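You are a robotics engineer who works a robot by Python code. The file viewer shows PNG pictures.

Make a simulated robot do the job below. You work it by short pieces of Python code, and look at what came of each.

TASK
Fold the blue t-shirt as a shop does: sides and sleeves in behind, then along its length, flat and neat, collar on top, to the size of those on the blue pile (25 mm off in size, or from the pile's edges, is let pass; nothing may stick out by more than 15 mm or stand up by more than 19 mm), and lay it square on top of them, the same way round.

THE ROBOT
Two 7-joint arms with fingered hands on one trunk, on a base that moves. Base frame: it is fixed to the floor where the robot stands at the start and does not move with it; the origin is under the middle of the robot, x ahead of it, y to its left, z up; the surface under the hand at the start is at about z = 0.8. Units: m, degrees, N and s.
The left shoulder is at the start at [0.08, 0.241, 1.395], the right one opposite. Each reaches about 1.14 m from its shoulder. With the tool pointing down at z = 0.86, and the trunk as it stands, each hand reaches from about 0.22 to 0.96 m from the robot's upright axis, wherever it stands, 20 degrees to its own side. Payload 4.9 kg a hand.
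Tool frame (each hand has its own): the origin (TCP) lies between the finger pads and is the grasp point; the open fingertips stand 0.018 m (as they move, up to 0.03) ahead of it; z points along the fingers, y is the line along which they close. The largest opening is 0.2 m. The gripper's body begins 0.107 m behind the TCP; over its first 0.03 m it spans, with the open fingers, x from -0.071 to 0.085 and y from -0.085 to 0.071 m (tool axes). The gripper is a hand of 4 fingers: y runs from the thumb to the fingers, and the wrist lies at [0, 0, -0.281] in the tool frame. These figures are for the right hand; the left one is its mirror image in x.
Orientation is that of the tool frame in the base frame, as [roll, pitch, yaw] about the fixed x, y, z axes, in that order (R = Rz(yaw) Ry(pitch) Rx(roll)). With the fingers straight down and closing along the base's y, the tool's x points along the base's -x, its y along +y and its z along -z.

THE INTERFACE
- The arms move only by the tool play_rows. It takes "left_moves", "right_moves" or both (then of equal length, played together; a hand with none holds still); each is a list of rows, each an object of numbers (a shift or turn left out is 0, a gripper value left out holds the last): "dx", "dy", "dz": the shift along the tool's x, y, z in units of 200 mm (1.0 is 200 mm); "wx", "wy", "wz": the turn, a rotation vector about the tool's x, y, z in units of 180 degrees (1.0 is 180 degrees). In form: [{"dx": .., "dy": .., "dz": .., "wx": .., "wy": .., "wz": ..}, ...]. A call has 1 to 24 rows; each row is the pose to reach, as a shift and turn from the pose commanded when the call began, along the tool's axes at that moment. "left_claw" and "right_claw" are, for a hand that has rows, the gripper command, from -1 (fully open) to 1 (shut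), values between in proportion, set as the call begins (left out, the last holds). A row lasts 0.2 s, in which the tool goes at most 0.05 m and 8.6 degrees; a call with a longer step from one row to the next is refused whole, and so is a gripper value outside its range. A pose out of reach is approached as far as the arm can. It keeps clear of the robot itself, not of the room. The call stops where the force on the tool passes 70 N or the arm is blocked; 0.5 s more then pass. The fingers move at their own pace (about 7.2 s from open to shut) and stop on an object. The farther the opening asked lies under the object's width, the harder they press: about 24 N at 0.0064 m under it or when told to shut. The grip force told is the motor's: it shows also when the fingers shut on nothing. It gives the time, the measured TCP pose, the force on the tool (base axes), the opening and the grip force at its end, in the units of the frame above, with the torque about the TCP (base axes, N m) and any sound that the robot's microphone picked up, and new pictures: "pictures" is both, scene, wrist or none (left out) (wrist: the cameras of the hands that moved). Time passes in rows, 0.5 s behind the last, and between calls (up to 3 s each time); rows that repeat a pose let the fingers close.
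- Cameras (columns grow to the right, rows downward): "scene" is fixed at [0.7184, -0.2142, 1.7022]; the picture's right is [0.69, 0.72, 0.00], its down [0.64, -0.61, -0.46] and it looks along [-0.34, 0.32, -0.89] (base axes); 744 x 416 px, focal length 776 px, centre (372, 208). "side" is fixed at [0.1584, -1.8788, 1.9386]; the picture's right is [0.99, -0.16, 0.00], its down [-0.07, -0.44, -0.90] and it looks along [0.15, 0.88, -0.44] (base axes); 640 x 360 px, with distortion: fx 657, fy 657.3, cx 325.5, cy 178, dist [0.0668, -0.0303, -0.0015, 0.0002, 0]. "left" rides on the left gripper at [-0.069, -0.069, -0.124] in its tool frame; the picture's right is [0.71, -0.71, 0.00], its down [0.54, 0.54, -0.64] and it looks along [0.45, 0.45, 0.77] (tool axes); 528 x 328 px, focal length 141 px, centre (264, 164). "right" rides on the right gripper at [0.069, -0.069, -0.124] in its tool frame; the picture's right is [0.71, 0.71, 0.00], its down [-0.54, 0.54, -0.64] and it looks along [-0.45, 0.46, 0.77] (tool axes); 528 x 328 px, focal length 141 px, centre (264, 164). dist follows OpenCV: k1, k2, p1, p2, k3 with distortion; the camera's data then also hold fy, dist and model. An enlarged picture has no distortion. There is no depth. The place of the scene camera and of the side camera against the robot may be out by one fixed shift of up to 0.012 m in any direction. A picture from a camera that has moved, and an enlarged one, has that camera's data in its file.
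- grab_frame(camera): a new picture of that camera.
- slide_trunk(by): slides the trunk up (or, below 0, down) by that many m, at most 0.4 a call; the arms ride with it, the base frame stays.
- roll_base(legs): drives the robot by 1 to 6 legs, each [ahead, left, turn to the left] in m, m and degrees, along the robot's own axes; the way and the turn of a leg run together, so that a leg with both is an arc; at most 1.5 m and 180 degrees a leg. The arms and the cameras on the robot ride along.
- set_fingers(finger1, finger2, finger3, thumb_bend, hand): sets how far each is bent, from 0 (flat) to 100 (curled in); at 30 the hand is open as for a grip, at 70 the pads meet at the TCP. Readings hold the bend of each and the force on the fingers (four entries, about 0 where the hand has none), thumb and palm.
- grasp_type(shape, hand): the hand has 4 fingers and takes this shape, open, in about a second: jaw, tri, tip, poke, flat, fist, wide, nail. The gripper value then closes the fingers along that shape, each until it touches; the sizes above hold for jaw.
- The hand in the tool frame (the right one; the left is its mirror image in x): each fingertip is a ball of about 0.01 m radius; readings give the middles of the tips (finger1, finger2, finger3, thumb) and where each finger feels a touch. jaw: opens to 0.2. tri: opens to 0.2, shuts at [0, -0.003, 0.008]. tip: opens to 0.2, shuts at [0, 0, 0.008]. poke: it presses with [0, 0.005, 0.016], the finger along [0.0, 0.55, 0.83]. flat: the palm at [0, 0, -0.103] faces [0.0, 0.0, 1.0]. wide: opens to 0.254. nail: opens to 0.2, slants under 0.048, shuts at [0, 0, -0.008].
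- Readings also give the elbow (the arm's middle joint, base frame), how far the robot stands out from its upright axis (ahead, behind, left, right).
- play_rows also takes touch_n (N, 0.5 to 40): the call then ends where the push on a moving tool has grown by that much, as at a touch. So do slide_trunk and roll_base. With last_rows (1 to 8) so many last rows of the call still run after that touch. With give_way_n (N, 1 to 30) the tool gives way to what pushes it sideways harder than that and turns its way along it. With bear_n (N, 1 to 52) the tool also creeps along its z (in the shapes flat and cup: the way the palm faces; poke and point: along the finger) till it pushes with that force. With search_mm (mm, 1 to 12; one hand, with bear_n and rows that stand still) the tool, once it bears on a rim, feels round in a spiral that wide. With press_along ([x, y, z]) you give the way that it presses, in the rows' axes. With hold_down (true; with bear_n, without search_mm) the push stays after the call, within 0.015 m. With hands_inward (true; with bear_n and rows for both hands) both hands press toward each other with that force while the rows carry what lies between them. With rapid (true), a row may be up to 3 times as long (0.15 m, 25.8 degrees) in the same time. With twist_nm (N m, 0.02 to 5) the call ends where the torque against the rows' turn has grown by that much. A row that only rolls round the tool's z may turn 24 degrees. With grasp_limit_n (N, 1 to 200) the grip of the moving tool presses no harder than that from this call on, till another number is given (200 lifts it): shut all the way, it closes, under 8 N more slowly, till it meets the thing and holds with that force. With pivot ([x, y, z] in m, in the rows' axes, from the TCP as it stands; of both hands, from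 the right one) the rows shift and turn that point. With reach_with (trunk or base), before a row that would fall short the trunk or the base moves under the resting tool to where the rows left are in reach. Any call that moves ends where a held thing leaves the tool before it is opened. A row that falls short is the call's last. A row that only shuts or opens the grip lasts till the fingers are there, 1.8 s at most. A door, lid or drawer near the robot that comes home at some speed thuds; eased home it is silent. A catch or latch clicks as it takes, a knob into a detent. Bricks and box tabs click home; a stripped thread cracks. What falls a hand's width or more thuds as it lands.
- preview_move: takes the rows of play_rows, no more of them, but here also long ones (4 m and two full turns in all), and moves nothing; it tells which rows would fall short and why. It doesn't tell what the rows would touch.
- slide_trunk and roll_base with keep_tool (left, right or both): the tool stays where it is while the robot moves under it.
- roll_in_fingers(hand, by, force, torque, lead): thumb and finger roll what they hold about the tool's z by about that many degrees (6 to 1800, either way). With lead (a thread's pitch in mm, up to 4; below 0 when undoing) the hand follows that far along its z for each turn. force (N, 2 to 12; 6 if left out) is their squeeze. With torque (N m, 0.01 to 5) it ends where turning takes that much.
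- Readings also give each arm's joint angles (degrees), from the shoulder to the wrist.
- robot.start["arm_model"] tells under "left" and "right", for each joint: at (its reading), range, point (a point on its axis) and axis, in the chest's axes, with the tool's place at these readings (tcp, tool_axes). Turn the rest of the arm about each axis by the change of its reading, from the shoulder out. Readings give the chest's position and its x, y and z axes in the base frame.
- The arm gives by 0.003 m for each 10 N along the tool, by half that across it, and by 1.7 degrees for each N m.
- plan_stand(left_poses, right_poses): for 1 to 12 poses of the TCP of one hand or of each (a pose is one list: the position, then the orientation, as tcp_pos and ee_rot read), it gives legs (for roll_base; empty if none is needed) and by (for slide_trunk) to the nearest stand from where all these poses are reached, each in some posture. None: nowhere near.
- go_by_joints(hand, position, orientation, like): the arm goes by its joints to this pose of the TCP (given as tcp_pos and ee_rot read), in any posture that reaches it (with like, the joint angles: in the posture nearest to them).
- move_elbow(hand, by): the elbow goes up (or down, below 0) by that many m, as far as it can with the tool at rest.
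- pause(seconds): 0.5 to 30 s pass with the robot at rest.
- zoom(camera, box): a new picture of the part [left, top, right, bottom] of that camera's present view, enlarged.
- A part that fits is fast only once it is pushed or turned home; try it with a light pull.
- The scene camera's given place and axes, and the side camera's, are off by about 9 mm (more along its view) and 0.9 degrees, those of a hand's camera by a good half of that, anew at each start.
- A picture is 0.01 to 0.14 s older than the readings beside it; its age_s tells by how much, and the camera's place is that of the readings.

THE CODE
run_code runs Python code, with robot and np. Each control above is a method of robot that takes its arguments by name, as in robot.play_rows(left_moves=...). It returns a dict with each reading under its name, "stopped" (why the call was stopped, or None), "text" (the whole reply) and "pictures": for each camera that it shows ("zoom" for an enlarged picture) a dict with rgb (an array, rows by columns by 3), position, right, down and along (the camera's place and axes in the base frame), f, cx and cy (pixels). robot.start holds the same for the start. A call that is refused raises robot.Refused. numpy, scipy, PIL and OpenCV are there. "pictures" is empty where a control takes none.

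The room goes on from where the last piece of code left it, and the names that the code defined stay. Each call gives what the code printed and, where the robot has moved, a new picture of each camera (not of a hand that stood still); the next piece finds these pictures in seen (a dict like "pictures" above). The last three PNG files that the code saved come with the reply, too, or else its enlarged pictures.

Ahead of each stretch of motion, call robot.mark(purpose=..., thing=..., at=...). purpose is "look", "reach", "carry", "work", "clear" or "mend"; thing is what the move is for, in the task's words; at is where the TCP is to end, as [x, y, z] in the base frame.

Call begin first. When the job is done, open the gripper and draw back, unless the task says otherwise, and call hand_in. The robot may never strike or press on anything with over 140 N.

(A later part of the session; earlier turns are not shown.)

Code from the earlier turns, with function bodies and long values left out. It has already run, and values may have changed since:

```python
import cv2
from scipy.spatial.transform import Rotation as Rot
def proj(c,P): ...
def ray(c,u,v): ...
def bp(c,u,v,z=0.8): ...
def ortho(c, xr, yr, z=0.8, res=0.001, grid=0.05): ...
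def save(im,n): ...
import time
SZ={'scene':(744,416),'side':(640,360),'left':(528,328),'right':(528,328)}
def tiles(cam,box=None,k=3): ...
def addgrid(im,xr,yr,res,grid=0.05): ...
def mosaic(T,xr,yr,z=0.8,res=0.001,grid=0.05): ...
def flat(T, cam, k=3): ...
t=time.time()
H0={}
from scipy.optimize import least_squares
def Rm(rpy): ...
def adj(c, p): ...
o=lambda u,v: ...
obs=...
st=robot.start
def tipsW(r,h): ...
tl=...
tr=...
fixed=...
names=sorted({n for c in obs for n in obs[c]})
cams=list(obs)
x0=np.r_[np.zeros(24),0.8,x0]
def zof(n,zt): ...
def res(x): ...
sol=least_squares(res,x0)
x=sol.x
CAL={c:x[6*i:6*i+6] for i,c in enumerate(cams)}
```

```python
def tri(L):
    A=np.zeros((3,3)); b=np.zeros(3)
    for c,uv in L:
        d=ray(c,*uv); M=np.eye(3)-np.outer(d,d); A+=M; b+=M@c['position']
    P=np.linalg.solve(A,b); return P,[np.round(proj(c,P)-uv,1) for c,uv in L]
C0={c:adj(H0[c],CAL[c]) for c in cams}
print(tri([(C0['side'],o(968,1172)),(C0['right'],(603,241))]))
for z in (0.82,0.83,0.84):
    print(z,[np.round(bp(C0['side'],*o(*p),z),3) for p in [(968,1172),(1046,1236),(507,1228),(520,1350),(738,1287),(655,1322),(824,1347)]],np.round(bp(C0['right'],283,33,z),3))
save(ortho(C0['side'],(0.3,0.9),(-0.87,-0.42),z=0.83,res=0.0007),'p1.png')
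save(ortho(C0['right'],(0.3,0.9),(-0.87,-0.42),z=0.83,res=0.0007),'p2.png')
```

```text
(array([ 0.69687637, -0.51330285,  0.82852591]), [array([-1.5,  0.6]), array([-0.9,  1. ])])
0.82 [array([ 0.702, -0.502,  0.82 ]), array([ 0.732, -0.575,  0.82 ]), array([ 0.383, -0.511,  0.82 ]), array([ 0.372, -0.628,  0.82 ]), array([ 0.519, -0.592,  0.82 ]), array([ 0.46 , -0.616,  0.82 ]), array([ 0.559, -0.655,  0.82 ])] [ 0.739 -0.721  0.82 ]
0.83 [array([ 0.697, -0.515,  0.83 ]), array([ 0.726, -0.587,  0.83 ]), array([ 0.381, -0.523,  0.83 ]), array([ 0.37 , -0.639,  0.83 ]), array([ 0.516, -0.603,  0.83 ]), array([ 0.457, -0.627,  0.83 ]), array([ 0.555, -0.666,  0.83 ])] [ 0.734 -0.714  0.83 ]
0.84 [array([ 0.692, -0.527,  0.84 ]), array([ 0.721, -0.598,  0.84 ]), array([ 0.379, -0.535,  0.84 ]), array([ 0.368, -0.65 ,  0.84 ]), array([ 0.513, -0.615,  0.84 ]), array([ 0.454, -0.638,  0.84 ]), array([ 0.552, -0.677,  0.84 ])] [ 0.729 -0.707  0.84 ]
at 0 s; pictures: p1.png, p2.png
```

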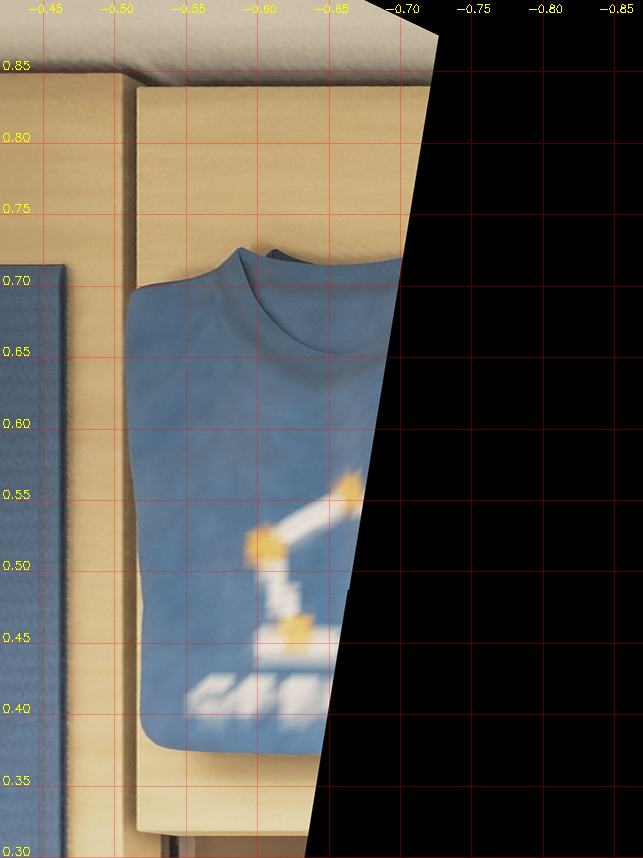

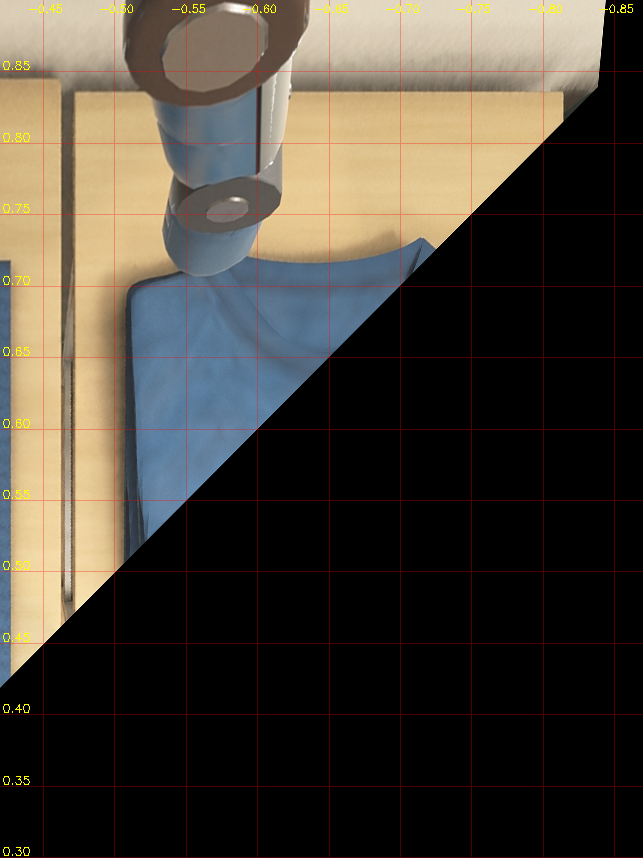

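```python
from scipy.spatial.transform import Slerp
from scipy.interpolate import CubicSpline, PchipInterpolator
R0=Rm([180,0,180])
def Rz(a): return Rot.from_euler('z',a,degrees=True).as_matrix()
def Rx(a): return Rot.from_euler('x',a,degrees=True).as_matrix()
def Ry(a): return Rot.from_euler('y',a,degrees=True).as_matrix()
last=robot.start
def pose(h,r=None):
    r=r or last; return np.array(r[h+'_tcp_pos'],float),Rm(r[h+'_ee_rot'])
def torows(p0,R_0,L):
    out=[]
    for p,R in L:
        d=R_0.T@(np.array(p)-p0)/0.2; w=Rot.from_matrix(R_0.T@R).as_rotvec()/np.pi
        out.append(dict(dx=float(d[0]),dy=float(d[1]),dz=float(d[2]),wx=float(w[0]),wy=float(w[1]),wz=float(w[2])))
    return out
def pv(Ll=None,Lr=None):
    kw={}
    if Ll: kw['left_moves']=torows(*pose('left'),Ll)
    if Lr: kw['right_moves']=torows(*pose('right'),Lr)
    r=robot.preview_move(**kw); print(r['text']); return r
RA=Rz(-90)@R0
for RL in (Rz(-90)@R0,Rz(90)@R0):
    path=[(0.623,0.83),(0.66,1.05),(0.76,1.36),(0.52,1.07),(0.26,0.83)]
    r=pv([((x,0.218,z),RL) for x,z in path],[((x,-0.405,z),RA) for x,z in path])
print({k:v for k,v in r.items() if k not in('text',)})
print(bp(C0['left'],1520,447,0.0),bp(C0['left'],1430,455,0.0),bp(C0['left'],1375,278,0.15),bp(C0['left'],950,512,0.1))
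print(tri([(C0['side'],o(845,250)),(C0['left'],(150,298))]))
```

```text
every row is in reach
left fingertips at the last pose, as now bent (base frame): [[0.259, 0.108, 0.822], [0.369, 0.219, 0.822], [0.259, 0.328, 0.822], [0.149, 0.218, 0.822]]
right fingertips at the last pose, as now bent (base frame): [[0.259, -0.295, 0.823], [0.368, -0.404, 0.823], [0.259, -0.513, 0.823], [0.149, -0.404, 0.823]]
every row is in reach
left fingertips at the last pose, as now bent (base frame): [[0.259, 0.328, 0.822], [0.149, 0.218, 0.822], [0.259, 0.108, 0.822], [0.369, 0.219, 0.822]]
right fingertips at the last pose, as now bent (base frame): [[0.259, -0.295, 0.823], [0.368, -0.404, 0.823], [0.259, -0.513, 0.823], [0.149, -0.404, 0.823]]
{'stopped': None, 'every row is in reach': '', 'left fingertips at the last pose, as now bent (base frame)': [[0.259, 0.328, 0.822], [0.149, 0.218, 0.822], [0.259, 0.108, 0.822], [0.369, 0.219, 0.822]], 'right fingertips at the last pose, as now bent (base frame)': [[0.259, -0.295, 0.823], [0.368, -0.404, 0.823], [0.259, -0.513, 0.823], [0.149, -0.404, 0.823]], 'pictures': {}}
[-1.81101257 -1.12769585  0.        ] [-1.63279477 -0.89861889  0.        ] [-0.54309855 -0.68720506  0.15      ] [-0.55212503  0.4573377   0.1       ]
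(array([0.74590284, 0.21731856, 1.20266462]), [array([-58.4,  41.9]), array([-1660.6,  -424.8])])
at 0 s; pictures: scene, side
```

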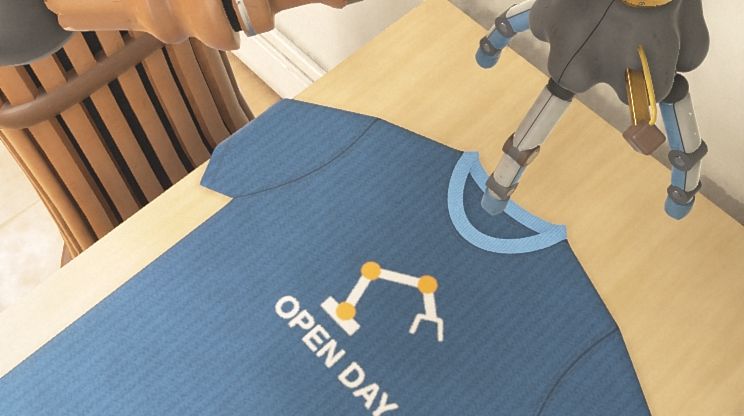

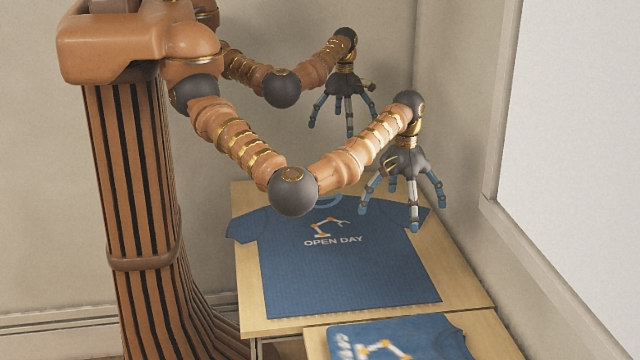

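```python
def hit(c,u,v,ax,val):
    d=ray(c,u,v); return c['position']+d*(val-c['position'][ax])/d[ax]
for yw in (0.455,0.465,0.475):
    print(yw,np.round(hit(C0['side'],*o(845,250),1,yw),3),np.round(hit(C0['left'],150,290,1,yw),3))
for xw in (0.86,0.885):
    print('sill',xw,np.round(hit(C0['side'],*o(1122,688),0,xw),3),np.round(hit(C0['side'],*o(1358,940),0,xw),3))
print('disc',[np.round(bp(C0['left'],*p,0.02),2) for p in [(1362,274),(1400,281),(1470,262),(1540,205),(1580,160),(1500,187)]])
print('leg',np.round(hit(C0['side'],*o(225,1270),1,-0.43),3),np.round(hit(C0['side'],*o(203,1350),1,-0.43),3))
print('base',[np.round(bp(C0['side'],*o(*p),z),2) for p in [(320,1345),(290,1295)] for z in (0.1,0.25)])
a=robot.zoom(camera='left',box=[400,20,528,200])
b=robot.zoom(camera='side',box=[0,180,320,360])
```

```text
0.455 [0.868 0.455 1.158] [0.857 0.455 0.968]
0.465 [0.871 0.465 1.154] [0.864 0.465 0.959]
0.475 [0.874 0.475 1.151] [0.871 0.475 0.951]
sill 0.86 [ 0.86  -0.306  1.077] [ 0.86  -0.673  1.1  ]
sill 0.885 [ 0.885 -0.25   1.047] [ 0.885 -0.631  1.07 ]
disc [array([-0.64, -0.76,  0.02]), array([-0.74, -0.83,  0.02]), array([-0.81, -0.96,  0.02]), array([-0.75, -1.08,  0.02]), array([-0.68, -1.13,  0.02]), array([-0.63, -1.01,  0.02])]
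leg [ 0.199 -0.43   0.743] [ 0.18  -0.43   0.674]
base [array([0.31, 0.21, 0.1 ]), array([0.3 , 0.04, 0.25]), array([0.29, 0.29, 0.1 ]), array([0.28, 0.12, 0.25])]
at 0 s; pictures: 067_zoom.png, 068_zoom.png
```

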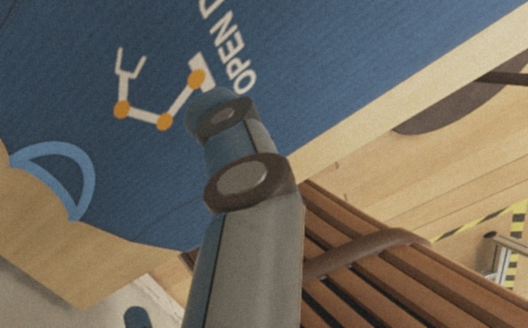

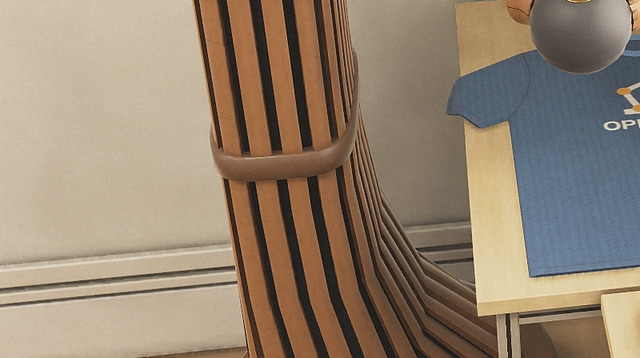

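```python
def ease(t,k=1.0): return (1-k)*t+k*(3*t*t-2*t**3)
def path(W,n,k=0.8,u=None):
    # W: list of (p,R); smooth curve through them, n rows
    P=np.array([w[0] for w in W],float)
    if u is None:
        d=np.linalg.norm(np.diff(P,axis=0),axis=1)+1e-6; u=np.r_[0,np.cumsum(d)]/d.sum()
    u=np.array(u,float)
    cs=PchipInterpolator(u,P) if len(W)>2 else (lambda s:P[0]+np.outer(s,P[1]-P[0]))
    sl=Slerp(u,Rot.from_matrix([w[1] for w in W]))
    s=np.clip(ease(np.arange(1,n+1)/n,k),0,u[-1])
    return list(zip(cs(s),sl(s).as_matrix()))
def claw(w): return float(np.clip(1-2*w/0.2,-1,1))
def show(r):
    for h in('left','right'):
        print(h,'p',r[h+'_tcp_pos'],'rot',r[h+'_ee_rot'],'F',r[h+'_wrist_force'],'w',r[h+'_width'],'g',r[h+'_gripper_force'],'\n   ff',r[h+'_finger forces'],'tips',np.round(r[h+'_fingertips'],4).tolist(),'\n   q',r[h+'_joint angles'],'elbow',r[h+'_elbow'])
    print('t',r['time'],'stopped',r['stopped'],'base',r['robot x, y, heading'],'chest',r['chest position'])
def play(Ll=None,Lr=None,cl=None,cr=None,p0l=None,p0r=None,quiet=False,**kw):
    global last
    if Ll:
        kw['left_moves']=torows(*(p0l or pose('left')),Ll)
        if cl is not None: kw['left_claw']=cl
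    if Lr:
        kw['right_moves']=torows(*(p0r or pose('right')),Lr)
        if cr is not None: kw['right_claw']=cr
    last=robot.play_rows(**kw)
    if not quiet: show(last)
    return last
XA=0.4815+0.142
RL=Rz(90)@R0; RR=Rz(-90)@R0
robot.mark(purpose='reach',thing='blue t-shirt: far fold line at shoulder and hem',at=[XA,0.216,0.82])
last=robot.grasp_type(shape='tip',hand='left')
last=robot.grasp_type(shape='tip',hand='right'); show(last)
play(path([pose('left'),((XA,0.216,0.93),RL)],20),path([pose('right'),((XA,-0.403,0.93),RR)],20),claw(0.055),claw(0.055))
```

```text
left p [0.5558, 0.1903, 1.1211] rot [179.9, -0.1, -179.9] F [0.6, 0.2, 0.2] w 0.1996 g 0.0 
   ff [0.0, 0.0, 0.1, 0.0, 0.1, 0.0] tips [[-0.1463, 0.0, -0.0134], [0.0001, 0.1103, 0.0078], [0.1437, 0.0006, -0.0106], [-0.0003, -0.1097, 0.0081]] 
   q [-64.2, 85.6, 86.0, 124.7, -88.5, -95.8, 29.8] elbow [0.311, -0.143, 1.363]
right p [0.6082, -0.3821, 1.0975] rot [179.9, 0.0, -179.9] F [0.1, -0.2, -0.1] w 0.2 g 0.0 
   ff [0.0, 0.0, 0.0, 0.1, 0.0, 0.0] tips [[0.1442, -0.0005, -0.0109], [0.0002, 0.1087, 0.0077], [-0.1438, 0.0004, -0.0112], [0.0005, -0.1101, 0.0078]] 
   q [67.8, 76.6, -81.7, 113.7, 80.6, -102.7, -46.3] elbow [0.283, -0.629, 1.297]
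t 1.8 stopped None base [0.0065, 0.0008, 0.0] chest [0.0056, -0.0037, 1.3945]
left p [0.6228, 0.2166, 0.9301] rot [179.9, -0.1, -90.0] F [0.8, -1.4, 1.5] w 0.0551 g 0.0 
   ff [0.0, 0.0, 0.1, 0.0, 0.0, 0.0] tips [[-0.1452, 0.0, -0.0117], [0.0002, 0.0372, 0.0074], [0.1465, 0.0005, -0.0132], [0.0001, -0.0377, 0.0076]] 
   q [-55.2, 78.9, 105.1, 108.8, -74.2, -79.8, 123.4] elbow [0.362, -0.095, 1.298]
right p [0.6234, -0.4022, 0.9317] rot [180.0, 0.0, 90.1] F [0.1, 0.4, 1.0] w 0.0564 g 0.0 
   ff [0.0, 0.1, 0.0, 0.0, 0.1, 0.0] tips [[0.1465, -0.0007, -0.0132], [-0.0002, 0.037, 0.0077], [-0.1454, 0.0004, -0.013], [-0.0004, -0.0384, 0.0079]] 
   q [69.8, 62.0, -90.1, 105.2, 62.6, -96.9, 33.5] elbow [0.255, -0.597, 1.184]
t 7.0 stopped None base [0.0065, 0.0008, 0.0] chest [0.0059, -0.0033, 1.3944]
at 7 s; pictures: scene, right, left, side
```

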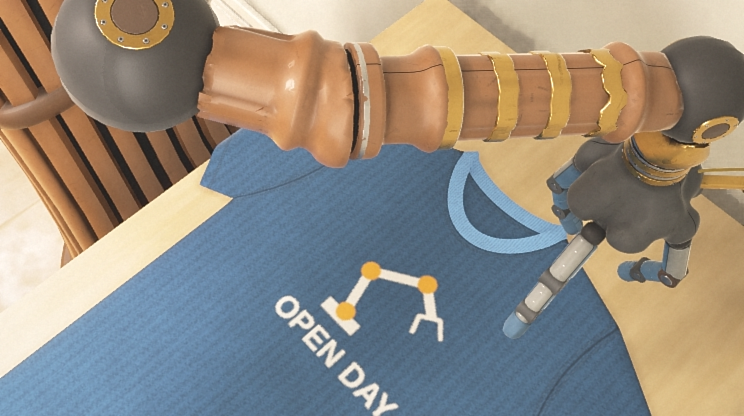

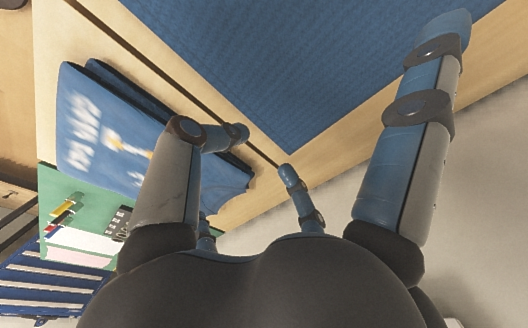

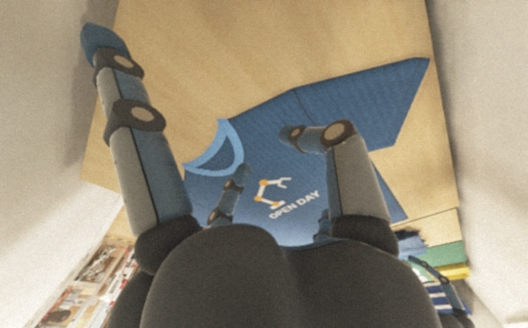

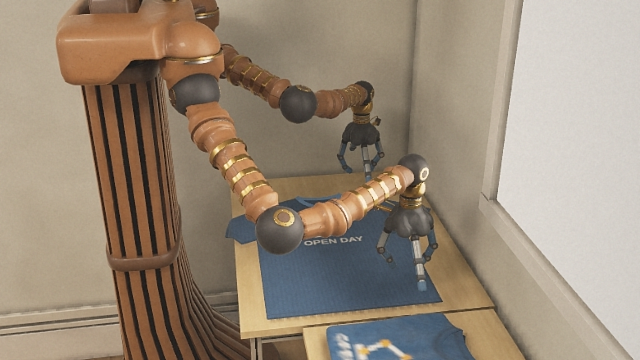

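```python
def hi(cam,k=3,box=None):
    return adj(flat(tiles(cam,box,k=k),cam,k),CAL[cam])
R1=hi('right',4,[0,0,320,270]); L1=hi('left',3,[130,0,480,240])
save(R1['rgb'][:1100,:1300],'h_right.png')
save(ortho(R1,(0.25,0.9),(-1.05,-0.35),z=0.83,res=0.0007),'p2.png')
save(ortho(L1,(0.3,0.9),(-0.2,0.4),z=0.80,res=0.0007),'p3.png')
```

```text
at 7 s; pictures: h_right.png, p2.png, p3.png
```

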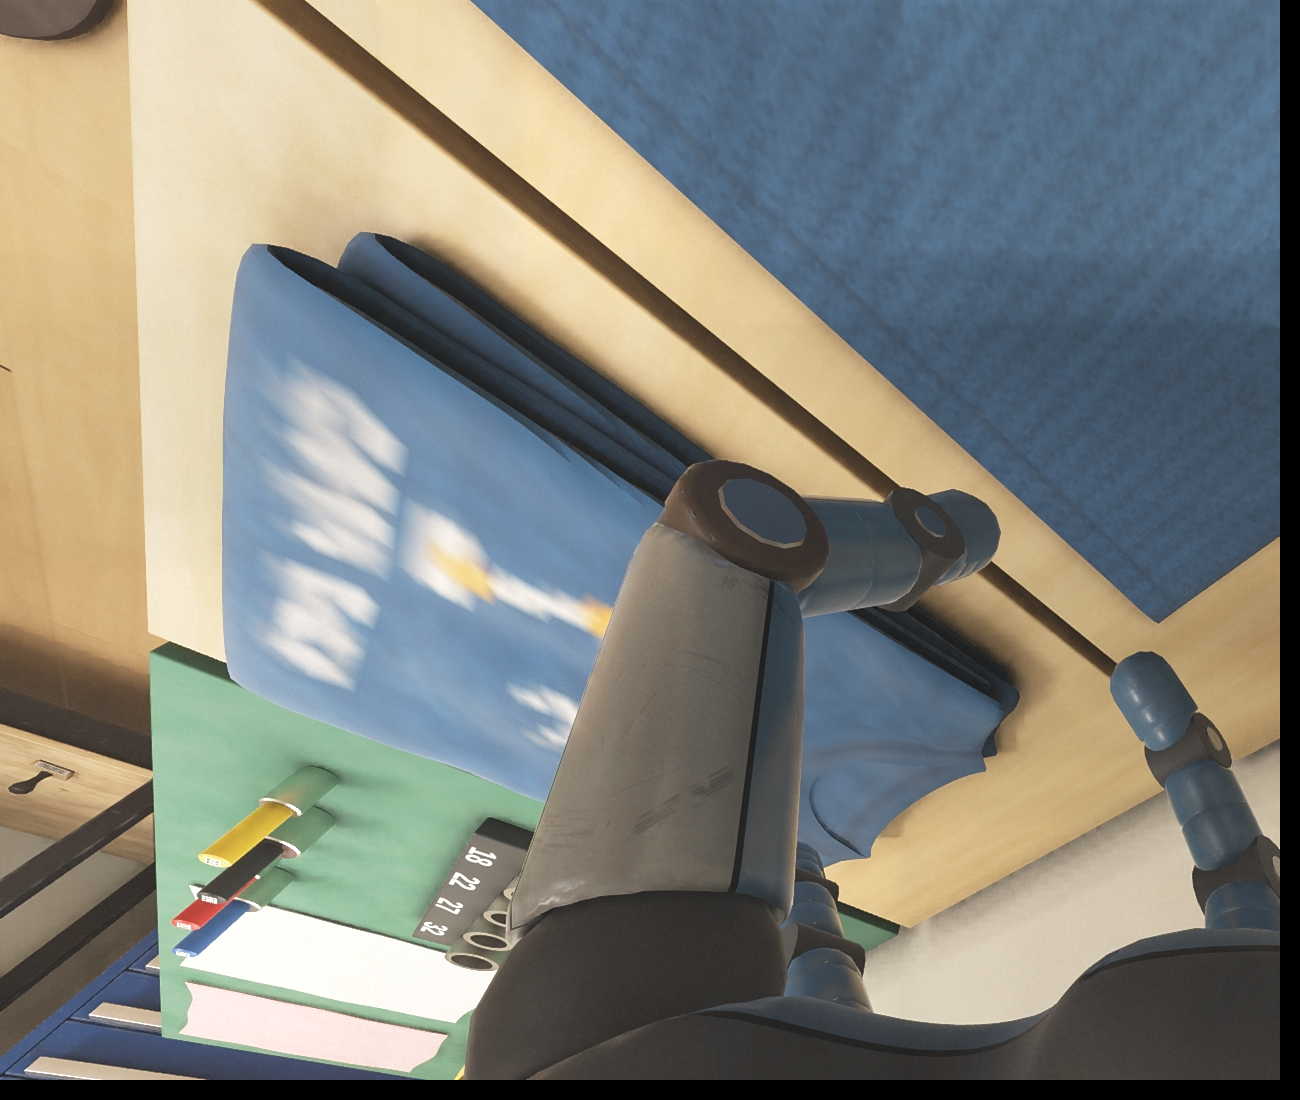

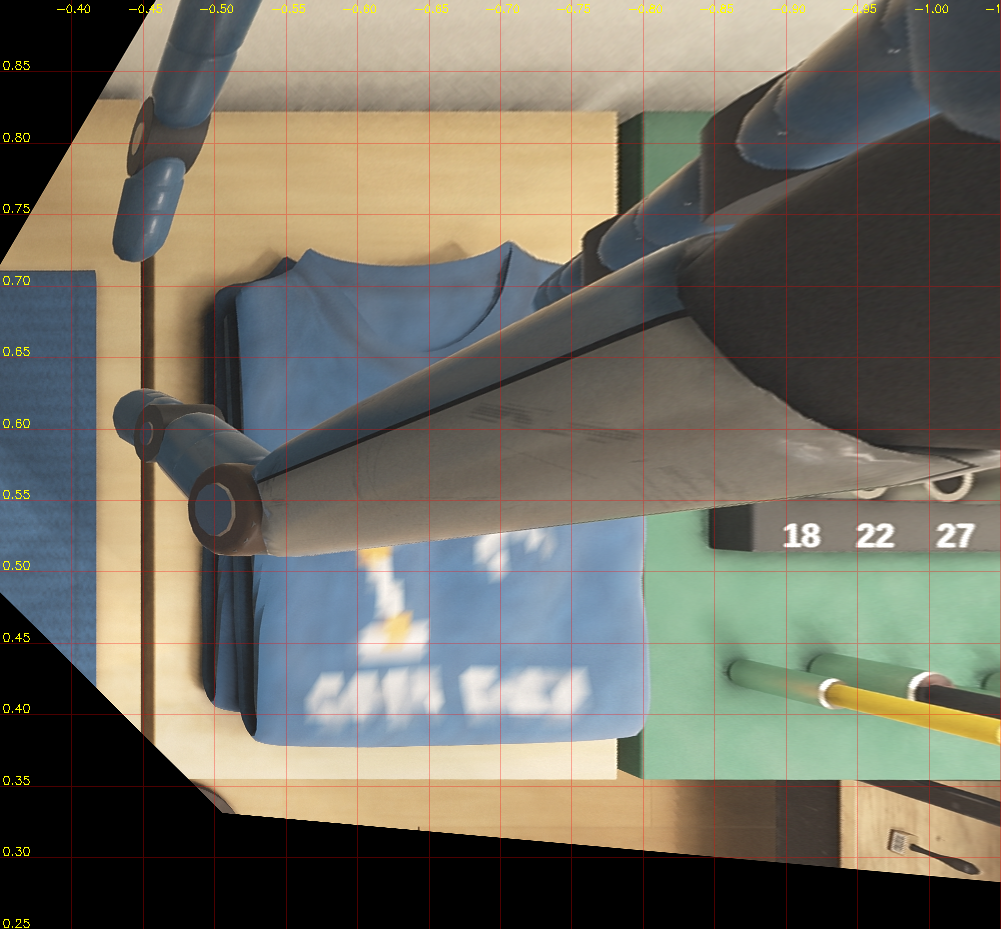

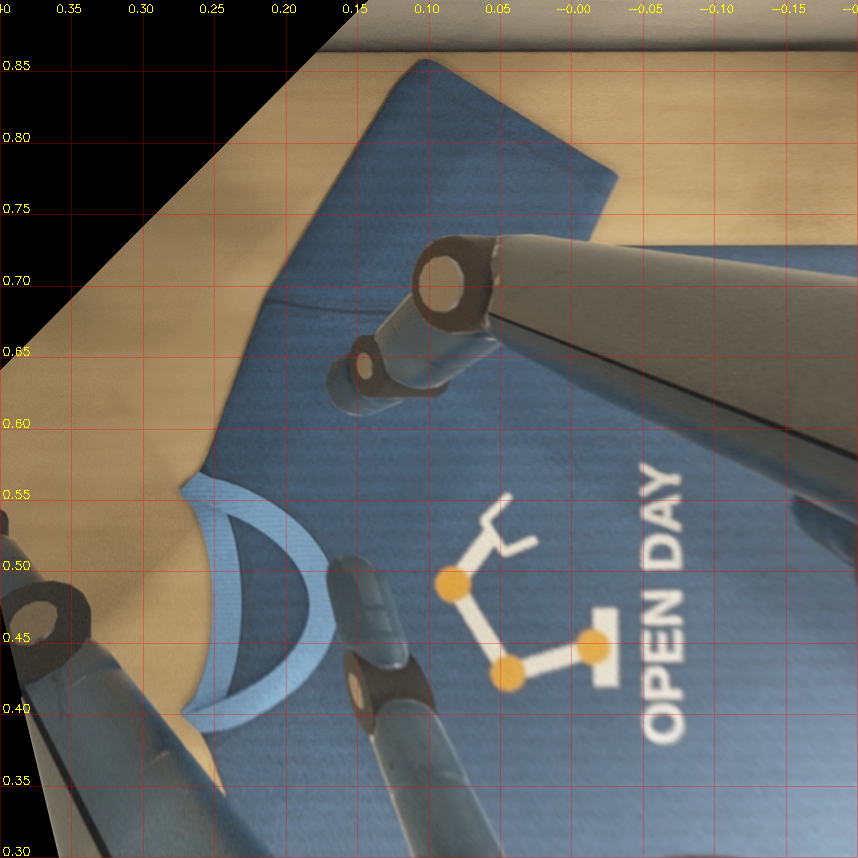

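```python
YL,YR=0.211,-0.403
play(path([pose('left'),((XA,YL,0.829),RL)],6),path([pose('right'),((XA,YR,0.829),RR)],6),quiet=True)
Z=dict(dx=0,dy=0,dz=0,wx=0,wy=0,wz=0)
last=robot.play_rows(left_moves=[Z]*5,right_moves=[Z]*5,bear_n=7); show(last); print(last['text'][:600])
```

```text
left p [0.6232, 0.2114, 0.8215] rot [-179.8, 0.0, -90.0] F [-0.3, -0.7, 0.5] w 0.0551 g 0.1 
   ff [0.0, 0.1, 0.0, 0.1, 0.0, 0.1] tips [[-0.1452, 0.0, -0.0117], [0.0002, 0.0372, 0.0074], [0.1465, 0.0005, -0.0132], [0.0001, -0.0377, 0.0076]] 
   q [-54.5, 71.6, 111.9, 101.0, -66.3, -73.2, 126.3] elbow [0.355, -0.078, 1.238]
right p [0.6232, -0.4031, 0.8267] rot [180.0, 0.8, 90.2] F [1.4, 1.9, 4.0] w 0.0564 g 0.1 
   ff [0.0, 0.1, 2.7, 0.0, 0.1, 0.1] tips [[0.1465, -0.0007, -0.0132], [-0.0002, 0.037, 0.0077], [-0.1491, -0.0002, -0.0156], [-0.0004, -0.0384, 0.0079]] 
   q [70.0, 56.7, -96.9, 97.8, 55.2, -88.8, 30.1] elbow [0.246, -0.575, 1.144]
t 10.0 stopped None base [0.0065, 0.0008, 0.0] chest [0.0057, -0.0028, 1.3941]
time: 10.0
left_tcp_pos: [0.6232, 0.2114, 0.8215]
left_ee_rot: [-179.8, 0.0, -90.0]
left_wrist_force: [-0.3, -0.7, 0.5]
left_mean force: [-0.16, -0.49, 0.71]
left_torque: [0.09, 0.08, -0.09]
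left_width: 0.0551
left_gripper_force: 0.1
left_shape: tip
left_bend: [0.0, 59.0, 0.0, 59.0]
left_finger forces: [0.0, 0.1, 0.0, 0.1, 0.0, 0.1]
left_fingertips: [[-0.1452, 0.0, -0.0117], [0.0002, 0.0372, 0.0074], [0.1465, 0.0005, -0.0132], [0.0001, -0.0377, 0.0076]]
left_joint angles: [-54.5, 71.6, 111.9, 101.0, -66.3, -73.2, 126.3]
left_elbow: [0.355, -0.078, 1.238]
right_tcp_pos: [0.6232, -0.4031, 0.8267
at 10 s; pictures: scene, right, left, side
```

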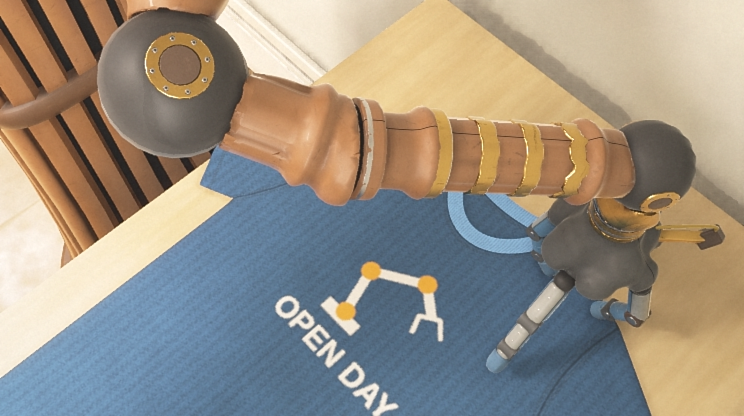

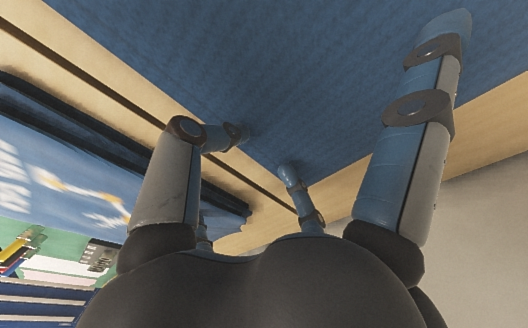

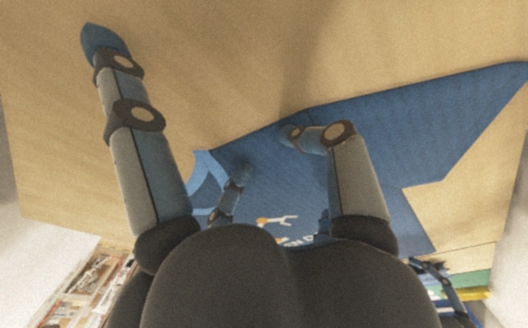

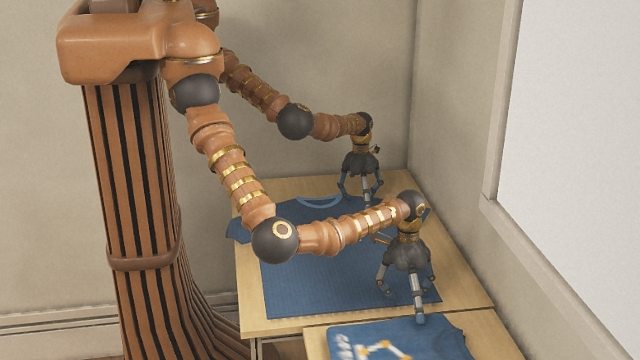

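```python
RRt=Rx(-6.5)@RR
pl=pose('left'); 
Lr=[((XA,YR,0.826),Rx(-3.5)@RR),((XA,YR,0.823),RRt)]+[((XA,YR,0.822),RRt)]*5
play([((XA,YL,0.8205),RL)]*7,Lr,bear_n=7); print(last['left_mean force'],last['right_mean force'])
```

```text
left p [0.6238, 0.2109, 0.82] rot [-179.8, 0.1, -90.0] F [-0.5, -1.9, 8.0] w 0.0545 g 0.2 
   ff [0.0, 0.0, 0.1, 0.0, 0.1, 0.0] tips [[-0.1452, 0.0, -0.0117], [0.0002, 0.0372, 0.0074], [0.1465, 0.0005, -0.0132], [0.0001, -0.0377, 0.0076]] 
   q [-54.4, 71.4, 111.8, 100.5, -66.4, -73.0, 126.7] elbow [0.355, -0.077, 1.237]
right p [0.623, -0.4032, 0.8206] rot [-179.9, 6.1, 89.9] F [-1.1, 0.9, 7.0] w 0.0531 g 0.0 
   ff [0.1, 0.0, 0.1, 0.1, 0.1, 0.0] tips [[0.1465, -0.0007, -0.0132], [-0.0002, 0.037, 0.0077], [-0.1451, 0.0002, -0.0125], [-0.0004, -0.0375, 0.009]] 
   q [67.8, 57.1, -98.6, 97.9, 51.0, -90.6, 33.7] elbow [0.258, -0.57, 1.146]
t 11.9 stopped None base [0.0065, 0.0008, 0.0] chest [0.0044, -0.003, 1.3942]
[-0.45, -1.87, 7.57] [-0.24, 0.52, 5.28]
at 12 s; pictures: scene, right, side
```

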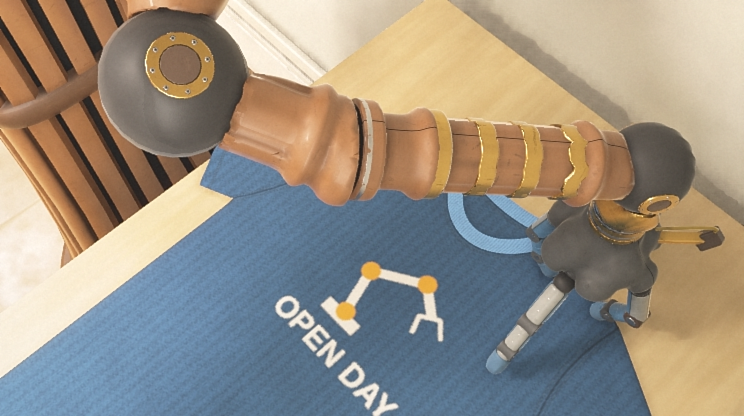

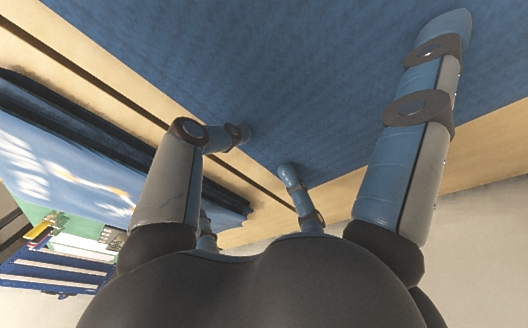

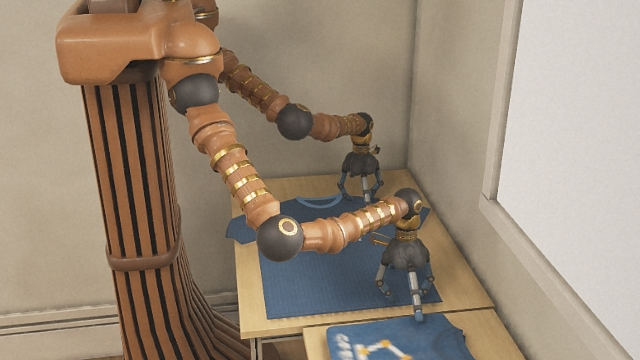

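```python
robot.mark(purpose='work',thing='blue t-shirt: pinch the far fold line',at=[XA,YL,0.82])
last=robot.play_rows(left_moves=[Z]*5,right_moves=[Z]*5,bear_n=7,left_claw=1,right_claw=1); show(last)
a=robot.zoom(camera='left',box=[190,100,350,220]); b=robot.zoom(camera='right',box=[190,100,350,220]); c=robot.zoom(camera='scene',box=[500,230,700,380])
```

```text
left p [0.624, 0.2106, 0.8202] rot [-179.8, 0.1, -90.0] F [0.5, -1.4, 6.9] w 0.0 g 24.0 
   ff [0.0, 0.1, 0.1, 0.1, 0.0, 0.1] tips [[-0.125, 0.0004, 0.0035], [0.0006, 0.0121, 0.0079], [0.1195, 0.0004, 0.0051], [0.0003, -0.0073, 0.0082]] 
   q [-54.4, 71.4, 111.8, 100.5, -66.4, -73.1, 126.7] elbow [0.355, -0.077, 1.237]
right p [0.6238, -0.4026, 0.8238] rot [180.0, 5.7, 89.9] F [-0.6, 1.1, 8.5] w 0.0 g 24.4 
   ff [0.0, 0.0, 3.3, 0.0, 0.0, 0.1] tips [[0.1288, -0.0001, 0.0002], [-0.0002, 0.013, 0.0086], [-0.1394, 0.0, -0.0064], [0.0004, -0.0065, 0.0082]] 
   q [67.9, 57.1, -98.3, 98.2, 51.3, -90.6, 33.6] elbow [0.258, -0.571, 1.146]
t 15.8 stopped None base [0.0065, 0.0008, 0.0] chest [0.0045, -0.003, 1.3942]
at 16 s; pictures: scene, right, left, side, 100_zoom.png, 101_zoom.png, 102_zoom.png
```

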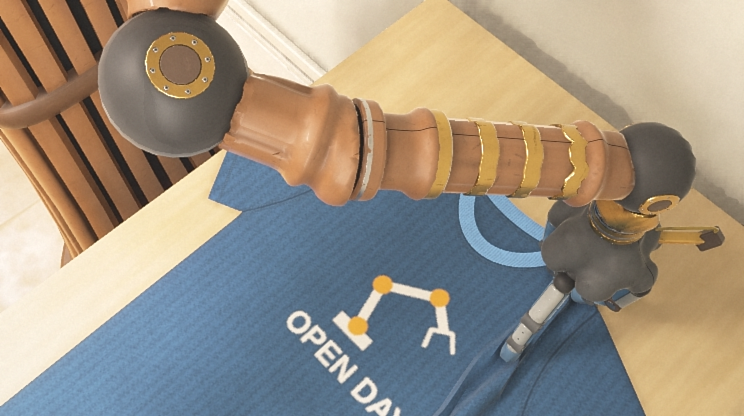

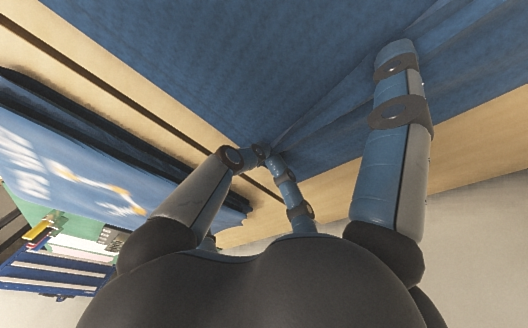

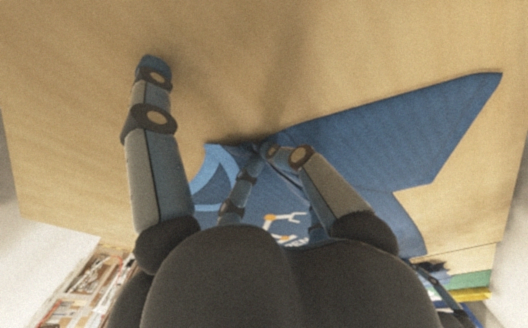

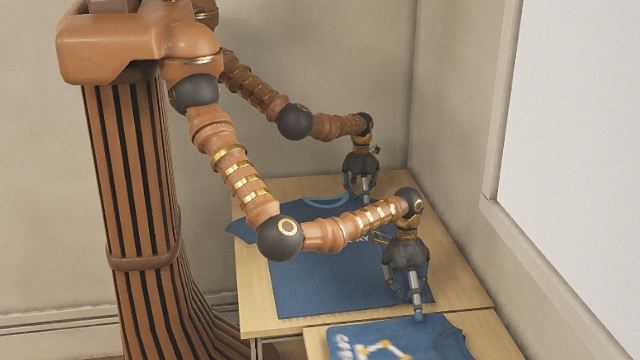

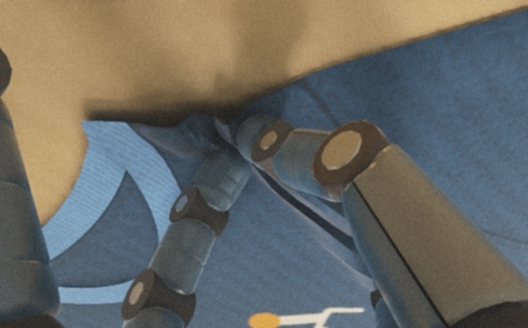

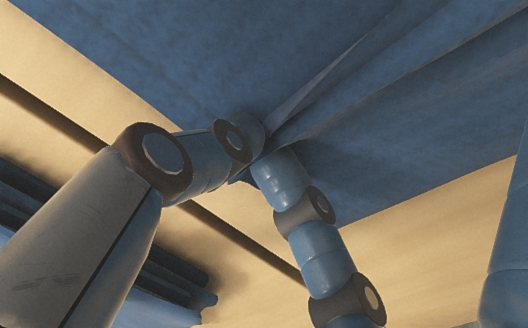

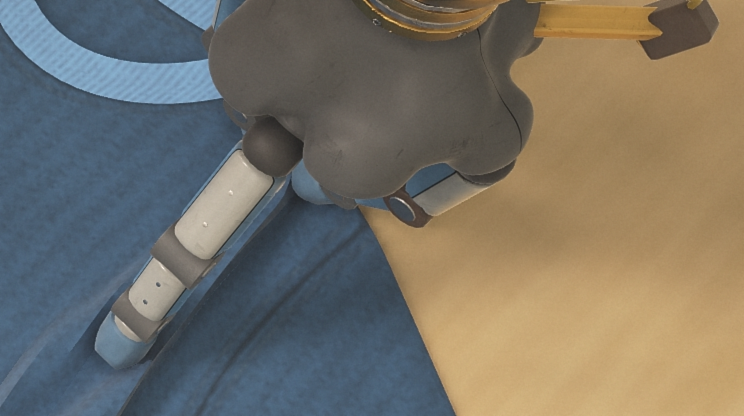

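```python
robot.mark(purpose='work',thing='blue t-shirt: lift by the fold line to turn it over with one side folded in',at=[0.77,YL,1.37])
play(path([pose('left'),((XA+0.015,YL,0.99),RL)],10),path([pose('right'),((XA+0.015,YR,0.99),RR)],10))
a=robot.zoom(camera='side',box=[220,130,480,330])
```

```text
left p [0.6394, 0.2111, 0.9869] rot [179.9, -0.2, -90.1] F [-2.1, -1.0, 1.2] w 0.0 g 23.9 
   ff [0.1, 0.0, 0.0, 0.0, 0.0, 0.1] tips [[-0.1162, 0.0008, 0.0062], [0.0003, 0.0125, 0.0076], [0.1157, -0.0003, 0.007], [0.0003, -0.0073, 0.0082]] 
   q [-55.0, 81.9, 99.7, 108.8, -78.9, -83.8, 124.8] elbow [0.367, -0.097, 1.324]
right p [0.6374, -0.4036, 0.9874] rot [179.9, 0.5, 89.9] F [-0.8, 0.8, -0.4] w 0.0 g 10.8 
   ff [0.0, 0.0, 0.1, 0.1, 0.1, 0.0] tips [[0.1149, 0.0, 0.0056], [0.0006, 0.0132, 0.0085], [-0.1146, -0.0006, 0.0066], [0.0005, -0.0062, 0.0087]] 
   q [67.3, 64.9, -84.8, 105.7, 66.1, -101.2, 34.8] elbow [0.275, -0.6, 1.208]
t 18.6 stopped None base [0.0065, 0.0008, 0.0] chest [0.0061, -0.0034, 1.394]
at 19 s; pictures: scene, right, left, side, 105_zoom.png
```

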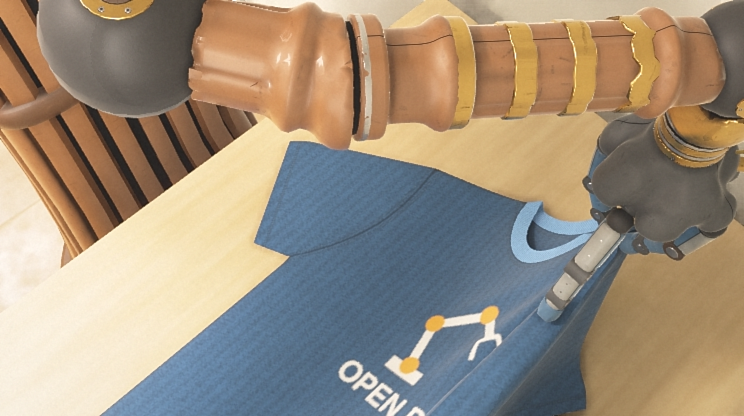

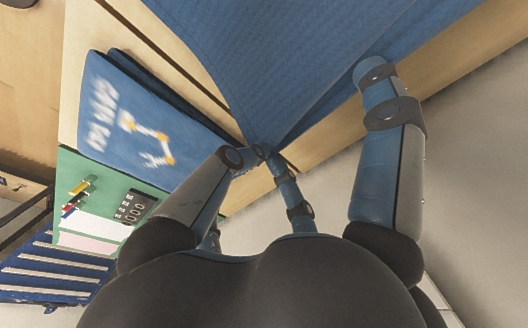

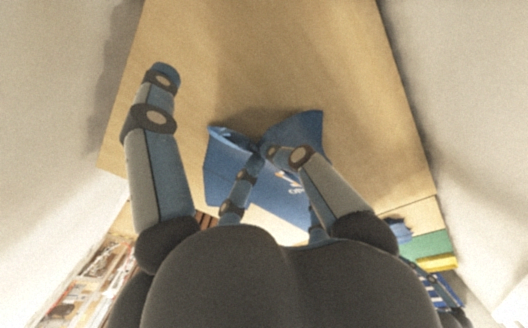

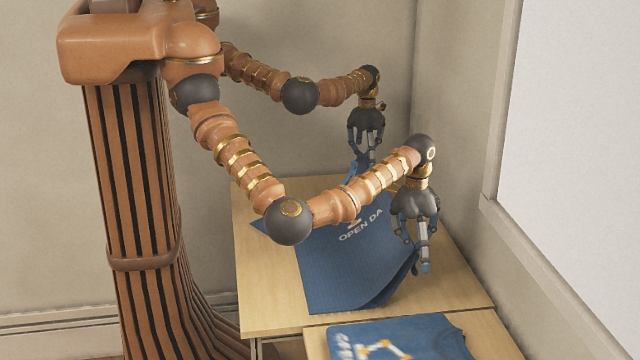

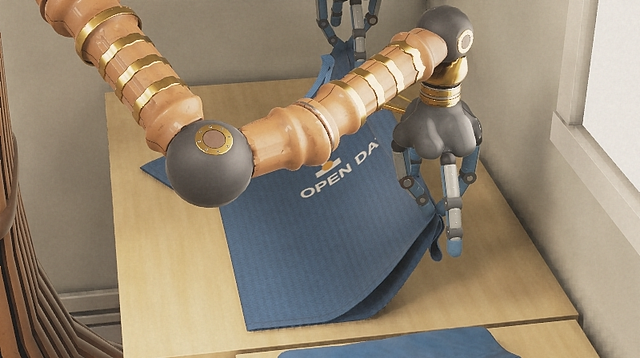

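```python
a=robot.zoom(camera='side',box=[330,235,450,315])
b=robot.zoom(camera='right',box=[170,60,370,200])
c=robot.zoom(camera='left',box=[190,90,350,210])
R2=hi('right',4,[20,20,260,260])
```

```text
at 22 s; pictures: 115_zoom.png, 116_zoom.png, 117_zoom.png
```

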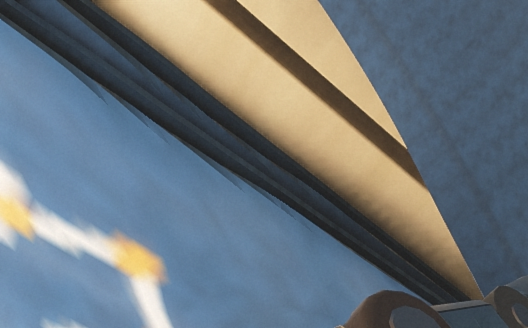

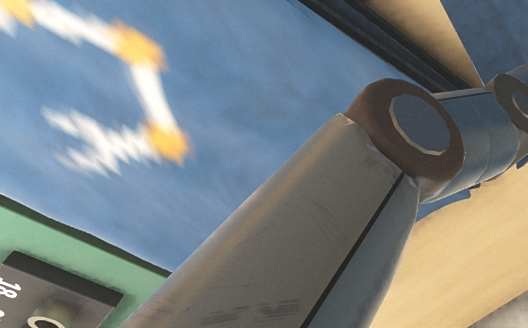

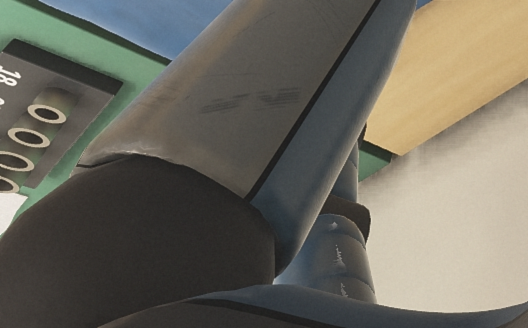

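```python
save(a['pictures']['zoom']['rgb'],'a.png')
save(np.hstack([b['pictures']['zoom']['rgb'],c['pictures']['zoom']['rgb']]),'b.png')
save(ortho(R2,(0.3,0.85),(-0.9,-0.42),z=0.835,res=0.0006),'p2.png')
```

```text
at 22 s; pictures: a.png, b.png, p2.png
```

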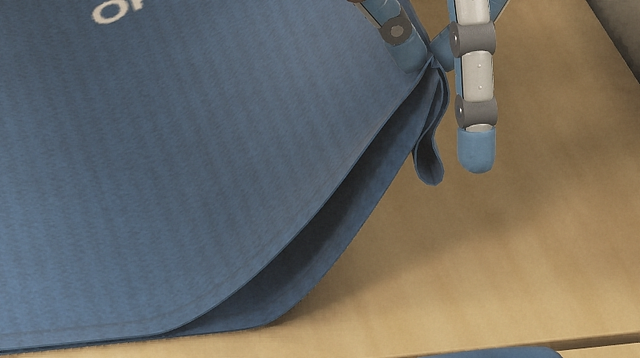

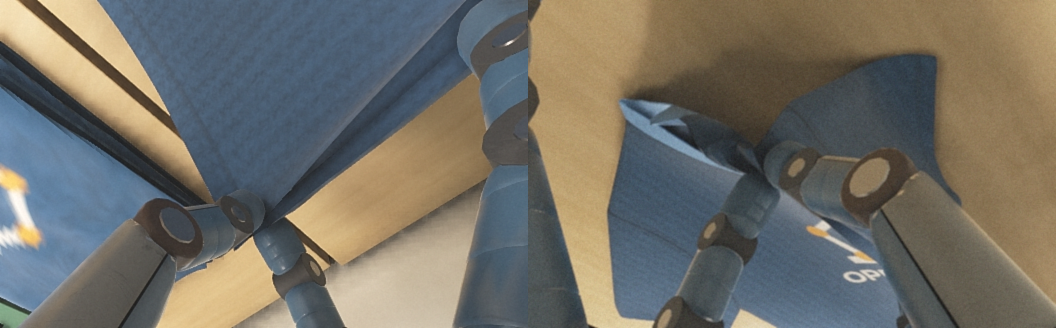

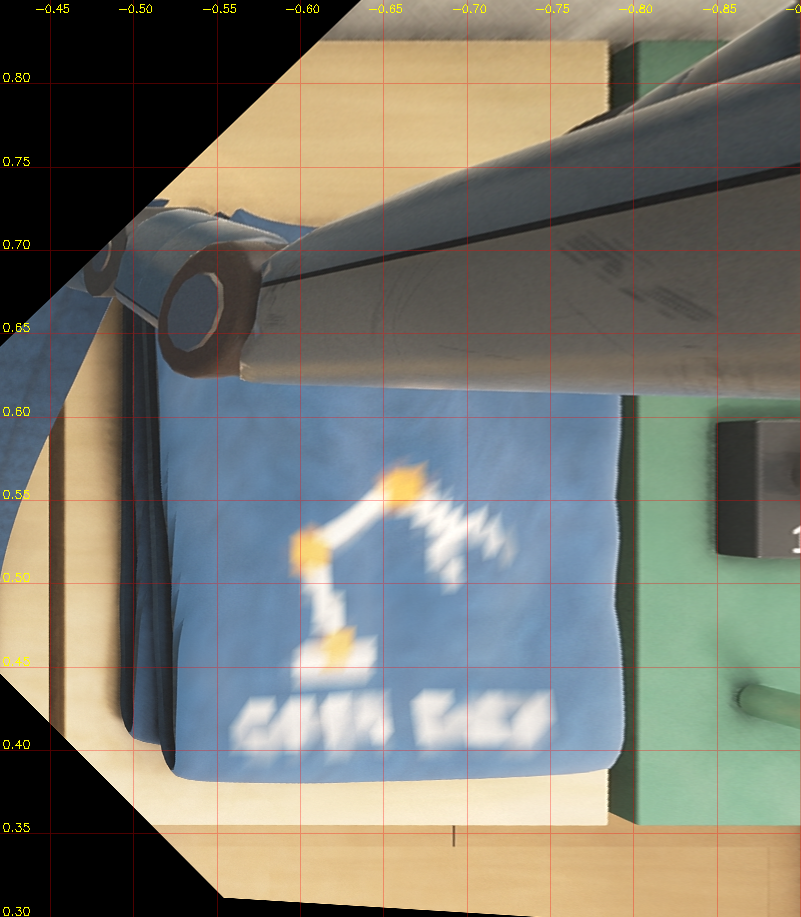

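```python
def both(Wxz,n,k=0.8,dy=0.0,u=None):
    Ll=path([pose('left')]+[((x,YL+dy,z),Ry(a)@RL) for x,z,a in Wxz],n,k,u)
    Lr=path([pose('right')]+[((x,YR-dy,z),Ry(a)@RR) for x,z,a in Wxz],n,k,u)
    return Ll,Lr
Ll,Lr=both([(0.70,1.18,-12),(0.79,1.35,-25)],20,k=1.0)
r=pv(Ll,Lr)
path2=[(0.70,1.18,-12),(0.79,1.35,-25),(0.7,1.25,-25),(0.5,1.04,-20),(0.285,0.835,-15)]
r2=pv([((x,YL,z),Ry(a)@RL) for x,z,a in path2],[((x,YR,z),Ry(a)@RR) for x,z,a in path2])
if 'every row is in reach' in r['text']:
    play(Ll,Lr)
    a=robot.zoom(camera='side',box=[280,60,520,330])
```

```text
every row is in reach
left fingertips at the last pose, as now bent (base frame): [[0.793, 0.327, 1.345], [0.783, 0.21, 1.338], [0.793, 0.095, 1.344], [0.8, 0.211, 1.346]]
right fingertips at the last pose, as now bent (base frame): [[0.793, -0.29, 1.345], [0.807, -0.405, 1.347], [0.793, -0.52, 1.343], [0.788, -0.405, 1.34]]
left hand would fall short: row 5 (row 5: joint 4 at its end (1 is at the shoulder); short by 0.271 m and 4.0 degrees; the last pose is in reach with the trunk moved by 0.05 m; with reach_with the robot looks for a place from which the rows are in reach)
right hand would fall short: row 5 (row 5: joint 1, 3 at its end (1 is at the shoulder); short by 0.007 m and 0.0 degrees; another posture of the arm reaches the last pose; with reach_with the robot looks for a place from which the rows are in reach)
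left fingertips at the last pose, as now bent (base frame): [[0.286, 0.327, 0.831], [0.275, 0.21, 0.825], [0.286, 0.095, 0.83], [0.293, 0.211, 0.83]]
right fingertips at the last pose, as now bent (base frame): [[0.287, -0.286, 0.83], [0.302, -0.401, 0.829], [0.287, -0.516, 0.827], [0.282, -0.401, 0.825]]
left p [0.7909, 0.211, 1.3497] rot [-155.3, 0.3, -89.9] F [-0.1, 1.9, -0.6] w 0.0 g 24.2 
   ff [0.1, 0.1, 0.0, 0.0, 0.0, 0.0] tips [[-0.1162, 0.0008, 0.0062], [0.0008, 0.0104, 0.0084], [0.1157, -0.0003, 0.007], [0.0003, -0.0073, 0.0082]] 
   q [-51.2, 102.7, 74.5, 98.7, -86.2, -86.6, 130.8] elbow [0.383, -0.072, 1.505]
right p [0.7905, -0.4055, 1.3496] rot [154.9, -0.3, 89.9] F [-1.1, 3.0, -0.8] w 0.0 g 10.7 
   ff [0.1, 0.0, 0.0, 0.0, 0.0, 0.0] tips [[0.1168, 0.0002, 0.0056], [0.0007, 0.0154, 0.0102], [-0.1147, -0.0004, 0.0069], [0.0001, -0.0056, 0.0081]] 
   q [57.2, 89.8, -62.0, 95.1, 77.0, -97.2, 33.8] elbow [0.353, -0.597, 1.413]
t 29.7 stopped None base [0.0065, 0.0008, 0.0] chest [0.0069, -0.0031, 1.3952]
at 30 s; pictures: scene, right, left, side, 121_zoom.png
```

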